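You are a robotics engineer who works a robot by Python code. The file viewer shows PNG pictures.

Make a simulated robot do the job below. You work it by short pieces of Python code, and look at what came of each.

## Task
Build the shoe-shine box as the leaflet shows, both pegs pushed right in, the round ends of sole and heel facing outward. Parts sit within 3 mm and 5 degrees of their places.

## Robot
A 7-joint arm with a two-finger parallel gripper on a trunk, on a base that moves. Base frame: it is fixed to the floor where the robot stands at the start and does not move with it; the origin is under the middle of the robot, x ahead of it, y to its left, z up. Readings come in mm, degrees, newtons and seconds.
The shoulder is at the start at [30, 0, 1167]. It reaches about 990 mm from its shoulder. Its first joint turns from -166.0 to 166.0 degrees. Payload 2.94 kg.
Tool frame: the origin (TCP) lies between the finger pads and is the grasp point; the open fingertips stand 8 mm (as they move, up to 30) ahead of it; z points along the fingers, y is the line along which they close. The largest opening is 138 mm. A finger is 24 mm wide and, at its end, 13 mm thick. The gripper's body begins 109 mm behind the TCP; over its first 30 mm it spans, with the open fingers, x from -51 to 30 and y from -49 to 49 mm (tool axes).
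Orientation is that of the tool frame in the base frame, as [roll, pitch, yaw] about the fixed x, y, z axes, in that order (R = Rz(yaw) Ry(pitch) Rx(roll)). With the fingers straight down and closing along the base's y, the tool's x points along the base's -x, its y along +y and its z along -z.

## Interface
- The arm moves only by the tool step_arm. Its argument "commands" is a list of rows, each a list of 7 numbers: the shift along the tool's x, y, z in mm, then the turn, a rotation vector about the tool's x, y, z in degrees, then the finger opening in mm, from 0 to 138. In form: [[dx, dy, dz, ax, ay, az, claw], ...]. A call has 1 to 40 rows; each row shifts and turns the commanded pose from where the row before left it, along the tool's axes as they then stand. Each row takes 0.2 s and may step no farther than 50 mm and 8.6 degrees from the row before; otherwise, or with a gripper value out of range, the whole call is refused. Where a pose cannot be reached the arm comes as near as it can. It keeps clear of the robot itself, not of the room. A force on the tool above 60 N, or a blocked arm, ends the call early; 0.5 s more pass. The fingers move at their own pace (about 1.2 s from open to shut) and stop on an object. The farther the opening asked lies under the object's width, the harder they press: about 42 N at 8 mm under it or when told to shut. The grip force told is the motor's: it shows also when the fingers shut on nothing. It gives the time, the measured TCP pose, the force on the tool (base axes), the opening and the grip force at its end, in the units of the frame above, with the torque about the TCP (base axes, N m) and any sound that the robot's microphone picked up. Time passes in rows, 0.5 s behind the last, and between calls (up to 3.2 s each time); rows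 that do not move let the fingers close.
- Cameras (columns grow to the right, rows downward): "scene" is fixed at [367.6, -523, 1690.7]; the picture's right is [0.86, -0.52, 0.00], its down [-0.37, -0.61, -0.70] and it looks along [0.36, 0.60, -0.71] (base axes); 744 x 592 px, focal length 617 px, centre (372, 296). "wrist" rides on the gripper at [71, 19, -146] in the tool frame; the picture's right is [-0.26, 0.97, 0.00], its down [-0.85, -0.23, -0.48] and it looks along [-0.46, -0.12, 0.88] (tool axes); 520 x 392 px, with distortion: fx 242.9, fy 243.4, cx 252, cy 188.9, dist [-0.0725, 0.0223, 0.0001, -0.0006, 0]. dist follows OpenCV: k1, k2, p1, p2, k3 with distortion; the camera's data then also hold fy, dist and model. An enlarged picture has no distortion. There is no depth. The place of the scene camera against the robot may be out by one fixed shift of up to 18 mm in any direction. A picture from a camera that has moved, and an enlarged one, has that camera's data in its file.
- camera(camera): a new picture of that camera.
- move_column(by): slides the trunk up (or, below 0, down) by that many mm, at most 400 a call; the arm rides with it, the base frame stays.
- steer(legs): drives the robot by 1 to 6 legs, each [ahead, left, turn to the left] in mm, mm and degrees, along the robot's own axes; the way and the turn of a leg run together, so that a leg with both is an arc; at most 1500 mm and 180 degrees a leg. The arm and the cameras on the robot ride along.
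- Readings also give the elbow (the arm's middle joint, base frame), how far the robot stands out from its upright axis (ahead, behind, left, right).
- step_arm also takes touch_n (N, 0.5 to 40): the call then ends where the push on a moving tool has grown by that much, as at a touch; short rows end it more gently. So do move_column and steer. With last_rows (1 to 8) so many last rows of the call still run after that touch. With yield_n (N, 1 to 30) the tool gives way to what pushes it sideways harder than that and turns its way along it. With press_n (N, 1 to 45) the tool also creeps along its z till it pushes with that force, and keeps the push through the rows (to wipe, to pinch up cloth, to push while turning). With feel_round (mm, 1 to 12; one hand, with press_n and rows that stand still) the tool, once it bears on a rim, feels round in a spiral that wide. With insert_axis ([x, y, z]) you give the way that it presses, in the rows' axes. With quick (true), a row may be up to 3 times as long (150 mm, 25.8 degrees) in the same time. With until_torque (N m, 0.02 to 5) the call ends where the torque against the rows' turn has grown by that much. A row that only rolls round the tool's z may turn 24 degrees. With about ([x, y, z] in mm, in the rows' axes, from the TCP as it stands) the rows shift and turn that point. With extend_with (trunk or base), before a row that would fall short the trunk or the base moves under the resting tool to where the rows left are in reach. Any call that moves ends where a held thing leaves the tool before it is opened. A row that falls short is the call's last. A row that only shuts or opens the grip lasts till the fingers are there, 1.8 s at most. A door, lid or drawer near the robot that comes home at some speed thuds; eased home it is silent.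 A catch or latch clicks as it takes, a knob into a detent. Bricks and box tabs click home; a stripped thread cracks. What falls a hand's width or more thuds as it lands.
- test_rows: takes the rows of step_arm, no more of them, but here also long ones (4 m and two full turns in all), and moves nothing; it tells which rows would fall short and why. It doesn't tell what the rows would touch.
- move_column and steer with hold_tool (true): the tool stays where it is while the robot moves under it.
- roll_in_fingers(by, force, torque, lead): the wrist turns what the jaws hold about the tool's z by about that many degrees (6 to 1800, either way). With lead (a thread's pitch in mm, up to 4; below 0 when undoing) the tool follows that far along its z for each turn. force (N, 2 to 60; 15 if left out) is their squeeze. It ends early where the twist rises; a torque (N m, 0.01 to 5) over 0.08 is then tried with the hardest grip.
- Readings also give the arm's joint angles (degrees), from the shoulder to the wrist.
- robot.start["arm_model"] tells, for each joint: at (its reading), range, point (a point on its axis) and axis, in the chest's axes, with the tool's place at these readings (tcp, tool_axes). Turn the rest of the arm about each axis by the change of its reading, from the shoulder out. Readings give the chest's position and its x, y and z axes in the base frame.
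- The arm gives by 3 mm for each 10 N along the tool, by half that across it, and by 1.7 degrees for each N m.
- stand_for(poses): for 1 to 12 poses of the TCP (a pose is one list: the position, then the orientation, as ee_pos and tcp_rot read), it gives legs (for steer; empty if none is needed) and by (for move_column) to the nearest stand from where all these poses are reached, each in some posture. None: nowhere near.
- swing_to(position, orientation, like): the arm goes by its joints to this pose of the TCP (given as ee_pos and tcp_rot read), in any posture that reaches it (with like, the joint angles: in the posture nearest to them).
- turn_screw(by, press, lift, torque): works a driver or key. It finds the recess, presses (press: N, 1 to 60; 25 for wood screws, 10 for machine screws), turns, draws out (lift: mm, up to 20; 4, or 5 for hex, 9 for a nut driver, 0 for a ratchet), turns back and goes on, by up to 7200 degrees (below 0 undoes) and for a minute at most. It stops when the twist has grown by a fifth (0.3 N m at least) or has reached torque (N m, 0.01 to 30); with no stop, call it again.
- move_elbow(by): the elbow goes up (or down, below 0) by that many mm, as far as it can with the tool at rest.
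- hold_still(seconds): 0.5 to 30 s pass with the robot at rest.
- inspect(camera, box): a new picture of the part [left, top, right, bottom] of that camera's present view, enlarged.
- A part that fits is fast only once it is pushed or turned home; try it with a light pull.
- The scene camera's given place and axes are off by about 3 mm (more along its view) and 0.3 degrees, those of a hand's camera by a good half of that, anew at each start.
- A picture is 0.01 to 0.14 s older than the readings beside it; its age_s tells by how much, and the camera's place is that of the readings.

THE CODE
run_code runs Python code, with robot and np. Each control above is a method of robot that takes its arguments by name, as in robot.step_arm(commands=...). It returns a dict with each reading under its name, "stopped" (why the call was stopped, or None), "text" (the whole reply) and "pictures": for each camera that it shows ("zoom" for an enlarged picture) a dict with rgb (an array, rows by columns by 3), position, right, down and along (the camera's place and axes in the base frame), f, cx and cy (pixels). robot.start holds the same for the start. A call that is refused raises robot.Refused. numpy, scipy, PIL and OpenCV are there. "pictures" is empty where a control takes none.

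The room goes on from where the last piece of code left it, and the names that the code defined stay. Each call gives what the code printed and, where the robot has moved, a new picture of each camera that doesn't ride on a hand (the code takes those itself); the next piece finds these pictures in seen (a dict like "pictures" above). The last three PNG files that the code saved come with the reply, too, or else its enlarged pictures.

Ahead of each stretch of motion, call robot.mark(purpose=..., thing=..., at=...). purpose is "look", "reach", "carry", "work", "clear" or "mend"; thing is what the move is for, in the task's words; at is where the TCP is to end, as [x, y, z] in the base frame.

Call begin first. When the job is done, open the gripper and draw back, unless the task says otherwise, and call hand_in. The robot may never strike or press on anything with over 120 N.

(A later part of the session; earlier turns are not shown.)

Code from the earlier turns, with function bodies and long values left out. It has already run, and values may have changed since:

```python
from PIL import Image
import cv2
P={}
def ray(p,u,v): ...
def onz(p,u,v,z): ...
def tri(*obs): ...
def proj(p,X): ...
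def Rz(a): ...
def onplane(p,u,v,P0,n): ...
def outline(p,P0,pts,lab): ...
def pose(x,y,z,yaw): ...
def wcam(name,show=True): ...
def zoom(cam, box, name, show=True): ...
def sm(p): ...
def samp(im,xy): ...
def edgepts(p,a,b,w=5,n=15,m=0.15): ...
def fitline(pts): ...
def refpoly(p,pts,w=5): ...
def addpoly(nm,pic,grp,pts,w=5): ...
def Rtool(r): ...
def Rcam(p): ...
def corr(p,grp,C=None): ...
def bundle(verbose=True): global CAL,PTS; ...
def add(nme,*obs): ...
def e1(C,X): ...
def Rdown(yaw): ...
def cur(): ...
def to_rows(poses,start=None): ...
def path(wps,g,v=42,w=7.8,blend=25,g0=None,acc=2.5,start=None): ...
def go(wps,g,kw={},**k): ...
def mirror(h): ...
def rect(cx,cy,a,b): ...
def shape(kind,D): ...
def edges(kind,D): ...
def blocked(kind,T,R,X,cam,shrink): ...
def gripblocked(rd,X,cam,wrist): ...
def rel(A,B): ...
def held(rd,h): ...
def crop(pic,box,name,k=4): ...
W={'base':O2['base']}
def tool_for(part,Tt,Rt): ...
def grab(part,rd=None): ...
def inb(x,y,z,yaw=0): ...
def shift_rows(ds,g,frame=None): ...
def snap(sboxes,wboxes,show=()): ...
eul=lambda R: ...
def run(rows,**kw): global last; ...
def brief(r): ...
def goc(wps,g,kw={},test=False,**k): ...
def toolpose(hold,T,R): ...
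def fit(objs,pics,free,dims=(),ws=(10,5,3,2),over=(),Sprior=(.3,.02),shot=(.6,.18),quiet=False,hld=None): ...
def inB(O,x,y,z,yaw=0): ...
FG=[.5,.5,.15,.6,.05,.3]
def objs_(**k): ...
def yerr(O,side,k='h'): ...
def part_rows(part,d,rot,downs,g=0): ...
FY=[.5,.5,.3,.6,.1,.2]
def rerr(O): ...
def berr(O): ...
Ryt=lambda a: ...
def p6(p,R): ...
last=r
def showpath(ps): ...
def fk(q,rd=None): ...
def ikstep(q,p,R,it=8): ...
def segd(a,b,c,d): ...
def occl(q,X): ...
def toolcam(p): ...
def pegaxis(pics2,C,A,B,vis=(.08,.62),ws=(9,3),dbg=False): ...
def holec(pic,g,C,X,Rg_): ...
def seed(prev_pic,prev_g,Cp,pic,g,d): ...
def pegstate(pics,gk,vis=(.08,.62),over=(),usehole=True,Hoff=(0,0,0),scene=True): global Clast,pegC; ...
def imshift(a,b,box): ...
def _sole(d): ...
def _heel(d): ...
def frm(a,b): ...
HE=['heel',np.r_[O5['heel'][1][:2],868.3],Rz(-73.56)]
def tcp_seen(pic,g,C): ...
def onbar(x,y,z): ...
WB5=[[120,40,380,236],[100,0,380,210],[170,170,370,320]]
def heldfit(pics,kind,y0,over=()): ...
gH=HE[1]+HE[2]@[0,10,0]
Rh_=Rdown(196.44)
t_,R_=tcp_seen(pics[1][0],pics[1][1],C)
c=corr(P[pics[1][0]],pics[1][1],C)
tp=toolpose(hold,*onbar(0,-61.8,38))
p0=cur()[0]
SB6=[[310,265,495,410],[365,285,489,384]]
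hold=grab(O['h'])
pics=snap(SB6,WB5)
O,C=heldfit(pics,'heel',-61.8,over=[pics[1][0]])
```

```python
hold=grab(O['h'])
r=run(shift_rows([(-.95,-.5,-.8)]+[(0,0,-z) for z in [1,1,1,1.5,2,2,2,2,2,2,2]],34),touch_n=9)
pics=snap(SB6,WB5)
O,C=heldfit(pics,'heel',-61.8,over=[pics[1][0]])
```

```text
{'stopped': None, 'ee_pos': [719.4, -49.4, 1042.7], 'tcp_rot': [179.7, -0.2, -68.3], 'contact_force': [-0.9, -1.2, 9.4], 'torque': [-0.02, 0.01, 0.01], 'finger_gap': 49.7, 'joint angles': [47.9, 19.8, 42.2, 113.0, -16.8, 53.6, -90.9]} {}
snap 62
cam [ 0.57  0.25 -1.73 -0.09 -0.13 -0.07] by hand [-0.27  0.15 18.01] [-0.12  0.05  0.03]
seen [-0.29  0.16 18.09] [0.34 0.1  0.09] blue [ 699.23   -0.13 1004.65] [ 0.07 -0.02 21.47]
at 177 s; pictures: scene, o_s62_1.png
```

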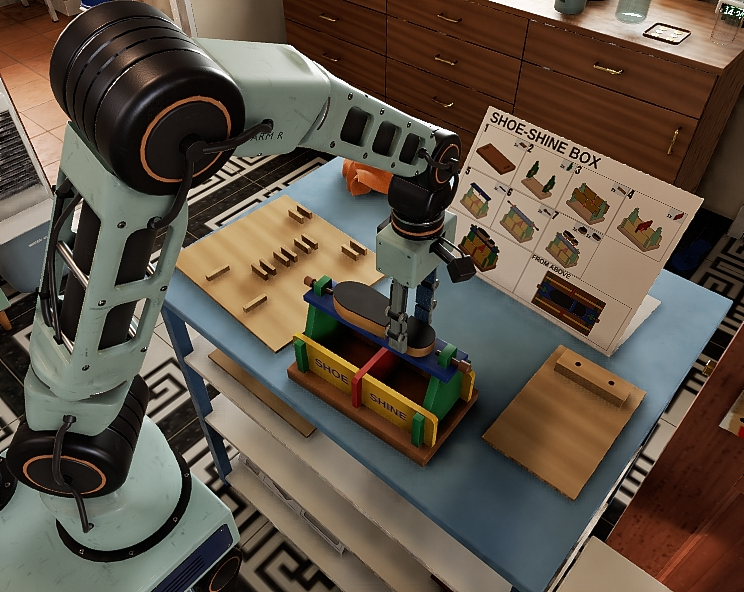

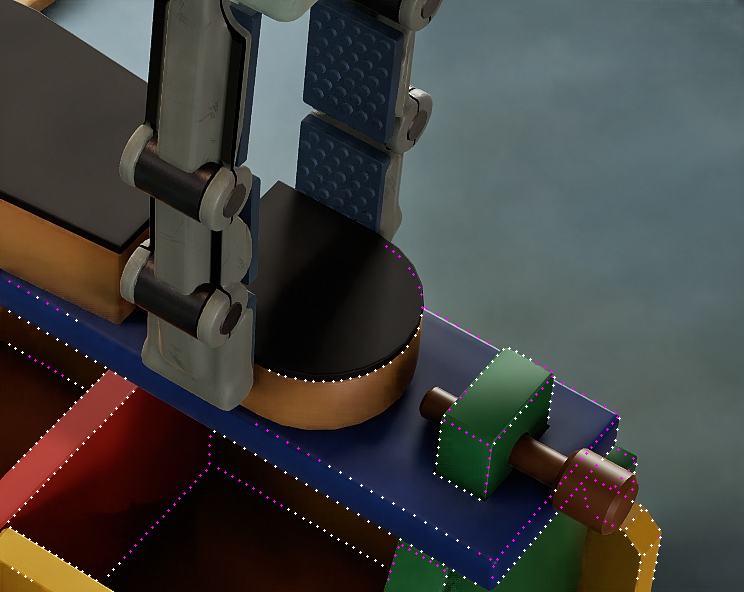

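```python
W['heel']=O['h']
robot.mark(purpose='clear',thing='heel',at=[719.4,-49.4,1180])
run([[0,0,-4.5,0,0,0,76],[0,0,0,0,0,0,76]])
goc([(np.r_[cur()[0][:2],1180],None)],110,test=True)
pics=snap([[275,255,500,470],[280,255,404,354],[375,305,499,404],[365,365,489,464]],[[150,50,370,300],[190,60,320,160],[200,200,330,300]],['s0','w0','w2'])
FF={'base':[.5,.5,.1,.01,.01,.1],'gR':FG,'gL':FG,'yF':FY,'yN':FY,'red':FY,'blue':[.5,1,.3,.1,.2,.2],'sole':[1,1,.5,.3,.3,.5],'heel':[1,1,.5,.3,.3,.5]}
O,C,D=fit(W,pics,FF,shot=(1.5,.2),ws=(12,6,3,2))
```

```text
{'stopped': None, 'ee_pos': [719.4, -49.3, 1042.6], 'tcp_rot': [179.7, -0.2, -68.3], 'contact_force': [-0.3, -0.3, 0.6], 'torque': [-0.02, 0.05, 0.04], 'finger_gap': 75.9, 'joint angles': [48.0, 19.6, 42.2, 113.2, -16.6, 53.5, -91.1]} {}
6 every row is in reach
{'stopped': None, 'ee_pos': [720.4, -48.2, 1179.2], 'tcp_rot': [179.7, -0.2, -68.3], 'contact_force': [0.2, 0.1, 0.3], 'torque': [0.01, 0.02, 0.01], 'finger_gap': 110.0, 'joint angles': [51.3, 9.8, 44.3, 99.4, -7.4, 73.9, -99.0]} {}
snap 63
n 3928 of 4842 med px 0.42
base [699.37   0.53 866.97] [-0.    0.   21.43]
gR [ 741.67 -106.93  866.34] [ 0.07  0.05 21.85] | rel base [   0.12 -115.49   -0.63] [0.07 0.05 0.42]
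gL [657.71 106.34 866.97] [ 0.16 -0.1  21.82] | rel base [ -0.12 113.71   0.01] [ 0.16 -0.1   0.39]
yF [747.86  18.85 868.41] [  0.28   0.04 -68.5 ] | rel base [51.84 -0.67  1.44] [  0.28   0.04 -89.93]
yN [651.45 -18.98 868.03] [  0.19   0.09 -68.48] | rel base [-51.73  -0.66   1.06] [  0.19   0.09 -89.91]
red [699.23  -0.33 868.08] [ 0.3  -0.08 21.6 ] | rel base [-0.44 -0.76  1.11] [ 0.3  -0.08  0.17]
blue [ 699.12   -0.76 1004.92] [ 0.01 -0.06 21.44] | rel base [ -0.7   -1.11 137.95] [ 0.01 -0.06  0.01]
sole [ 687.71   30.09 1031.19] [ 0.79 -0.37 21.37] | rel base [ -0.05  31.77 164.22] [ 0.79 -0.37 -0.06]
heel [ 721.36  -57.61 1023.12] [ 1.17 -0.57 20.93] | rel base [ -0.77 -62.17 156.15] [ 1.17 -0.57 -0.5 ]
 cam S [ 0.33  0.2  -0.21  0.   -0.   -0.01]
 cam w63 [-0.69 -1.33 -1.54  0.14 -0.09 -0.  ]
at 179 s; pictures: scene, s63_0.png, w63_0.png, w63_2.png
```

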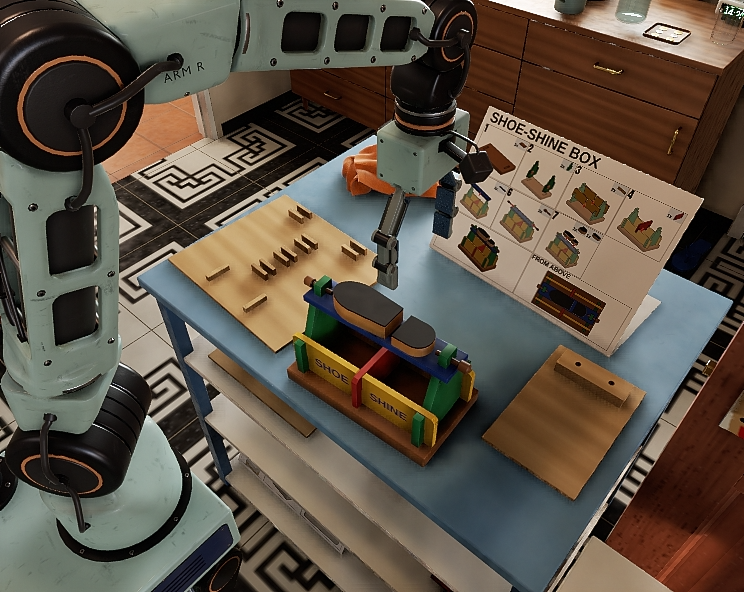

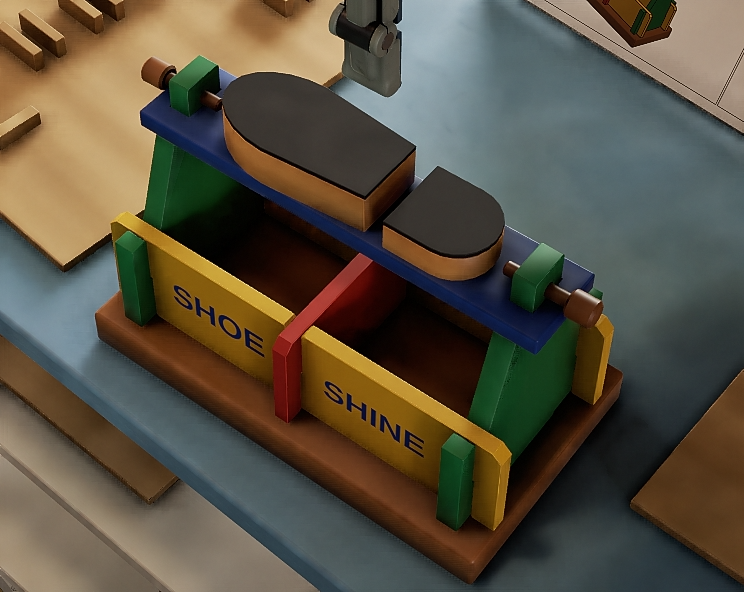

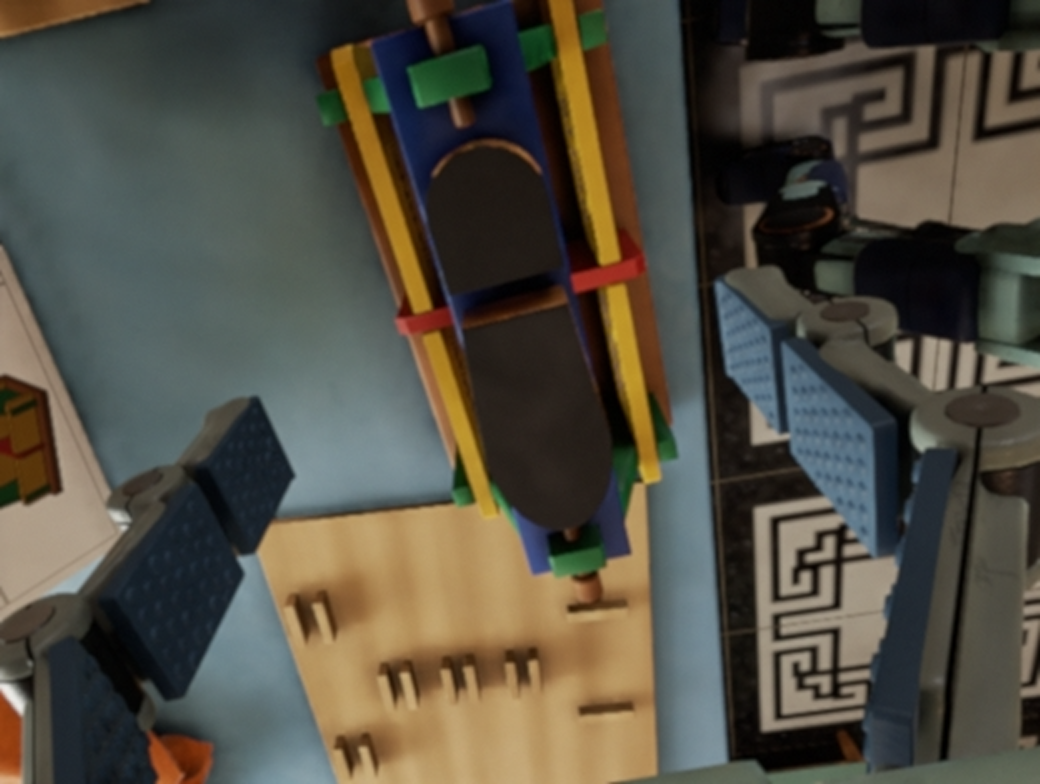

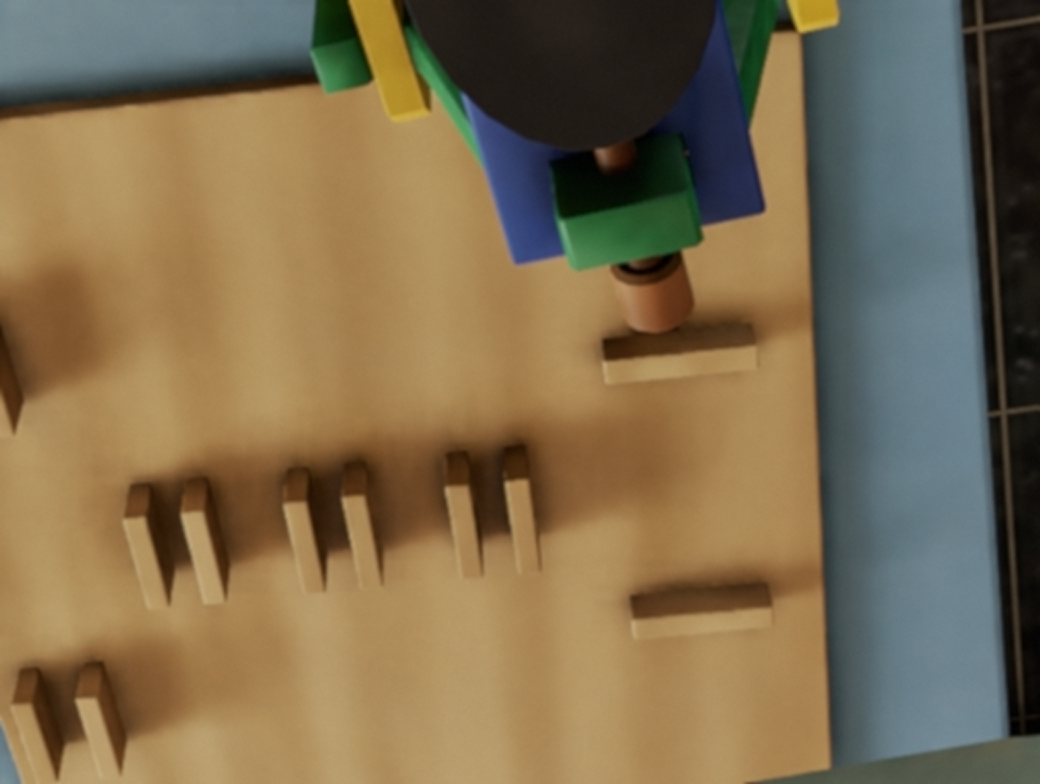

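```python
zoom('scene',[262,230,386,329],'fL');zoom('scene',[410,315,534,414],'fR')
print('L head',imshift('s50_0','fL',(240,270,310,340)),'L tenon',imshift('s50_0','fL',(305,330,375,410)))
print('R head',imshift('s42_0','fR',(275,260,339,350)),'R tenon',imshift('s42_0','fR',(160,160,290,320)))
cs=corr(P['fL'],'S',C);b=O['blue']
im=P['fL']['rgb'].copy();im2=P['fR']['rgb'].copy();cs2=corr(P['fR'],'S',C)
a=np.linspace(0,2*np.pi,24)
for I,c,s in((im,cs,1),(im2,cs2,-1)):
    for y in(136.3,148.5):
        for q in proj(c,b[1]+np.c_[8*np.cos(a),0*a+s*y,4.6+8*np.sin(a)]@b[2].T): cv2.circle(I,(int(q[0]),int(q[1])),1,(255,255,255),-1)
Image.fromarray(np.hstack([im[230:430,220:470],im2[180:380,130:380]])).resize((1250,500),Image.BICUBIC).save('pegs.png')
```

```text
L head ((-0.08268078976409754, 0.37767126654178895), 1.0195154558729242) L tenon ((-0.17244746399050115, -0.21565239961016403), 0.8909930086798138)
R head ((1.516994693575004, 2.1443044451267426), 1.104718816280365) R tenon ((-0.3718890850346952, 2.053907117220888), 0.4975129270553589)
at 179 s; pictures: fL.png, fR.png, pegs.png
```

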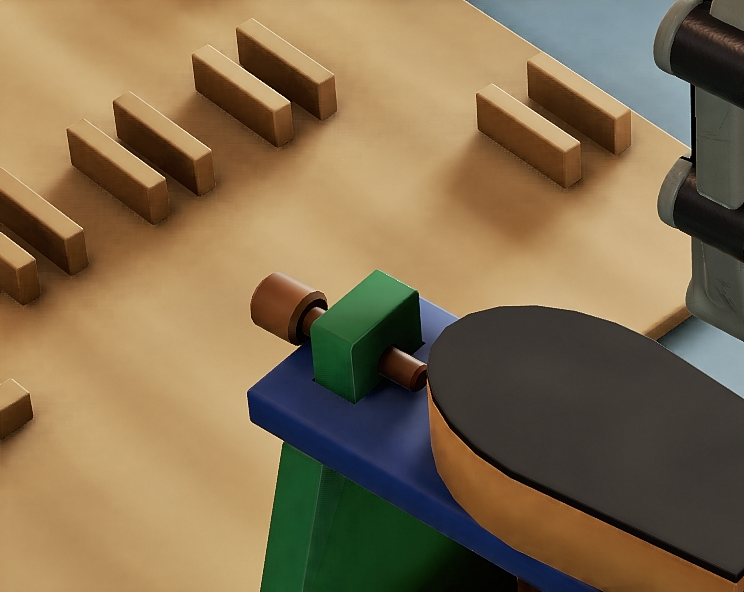

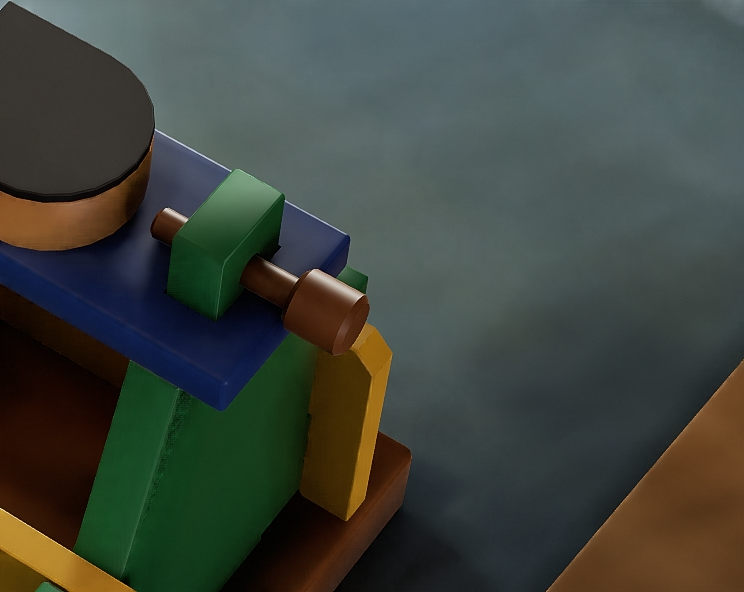

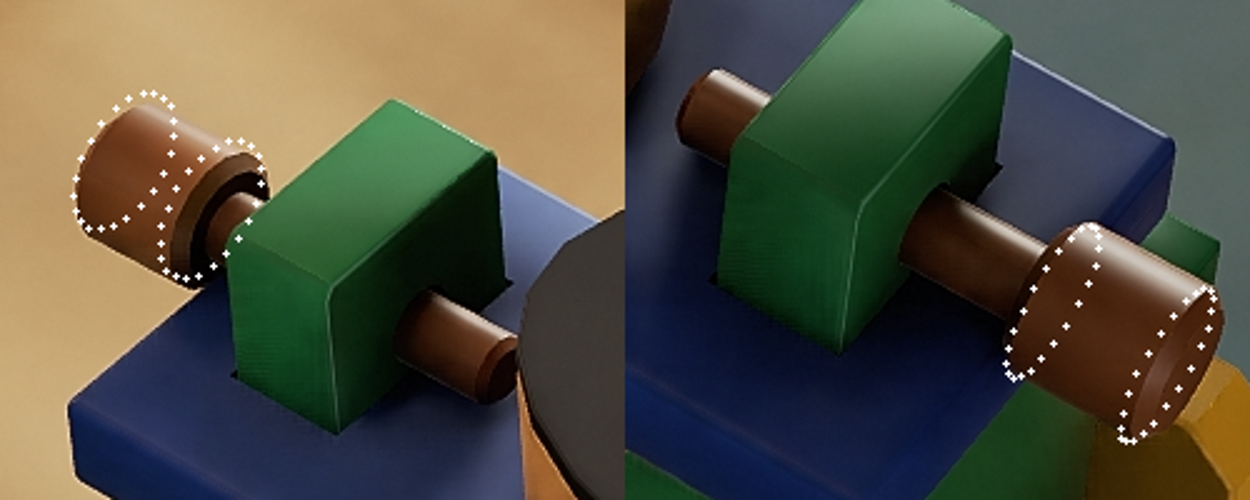

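Request:
hand_in()

```text
Handed in.
```

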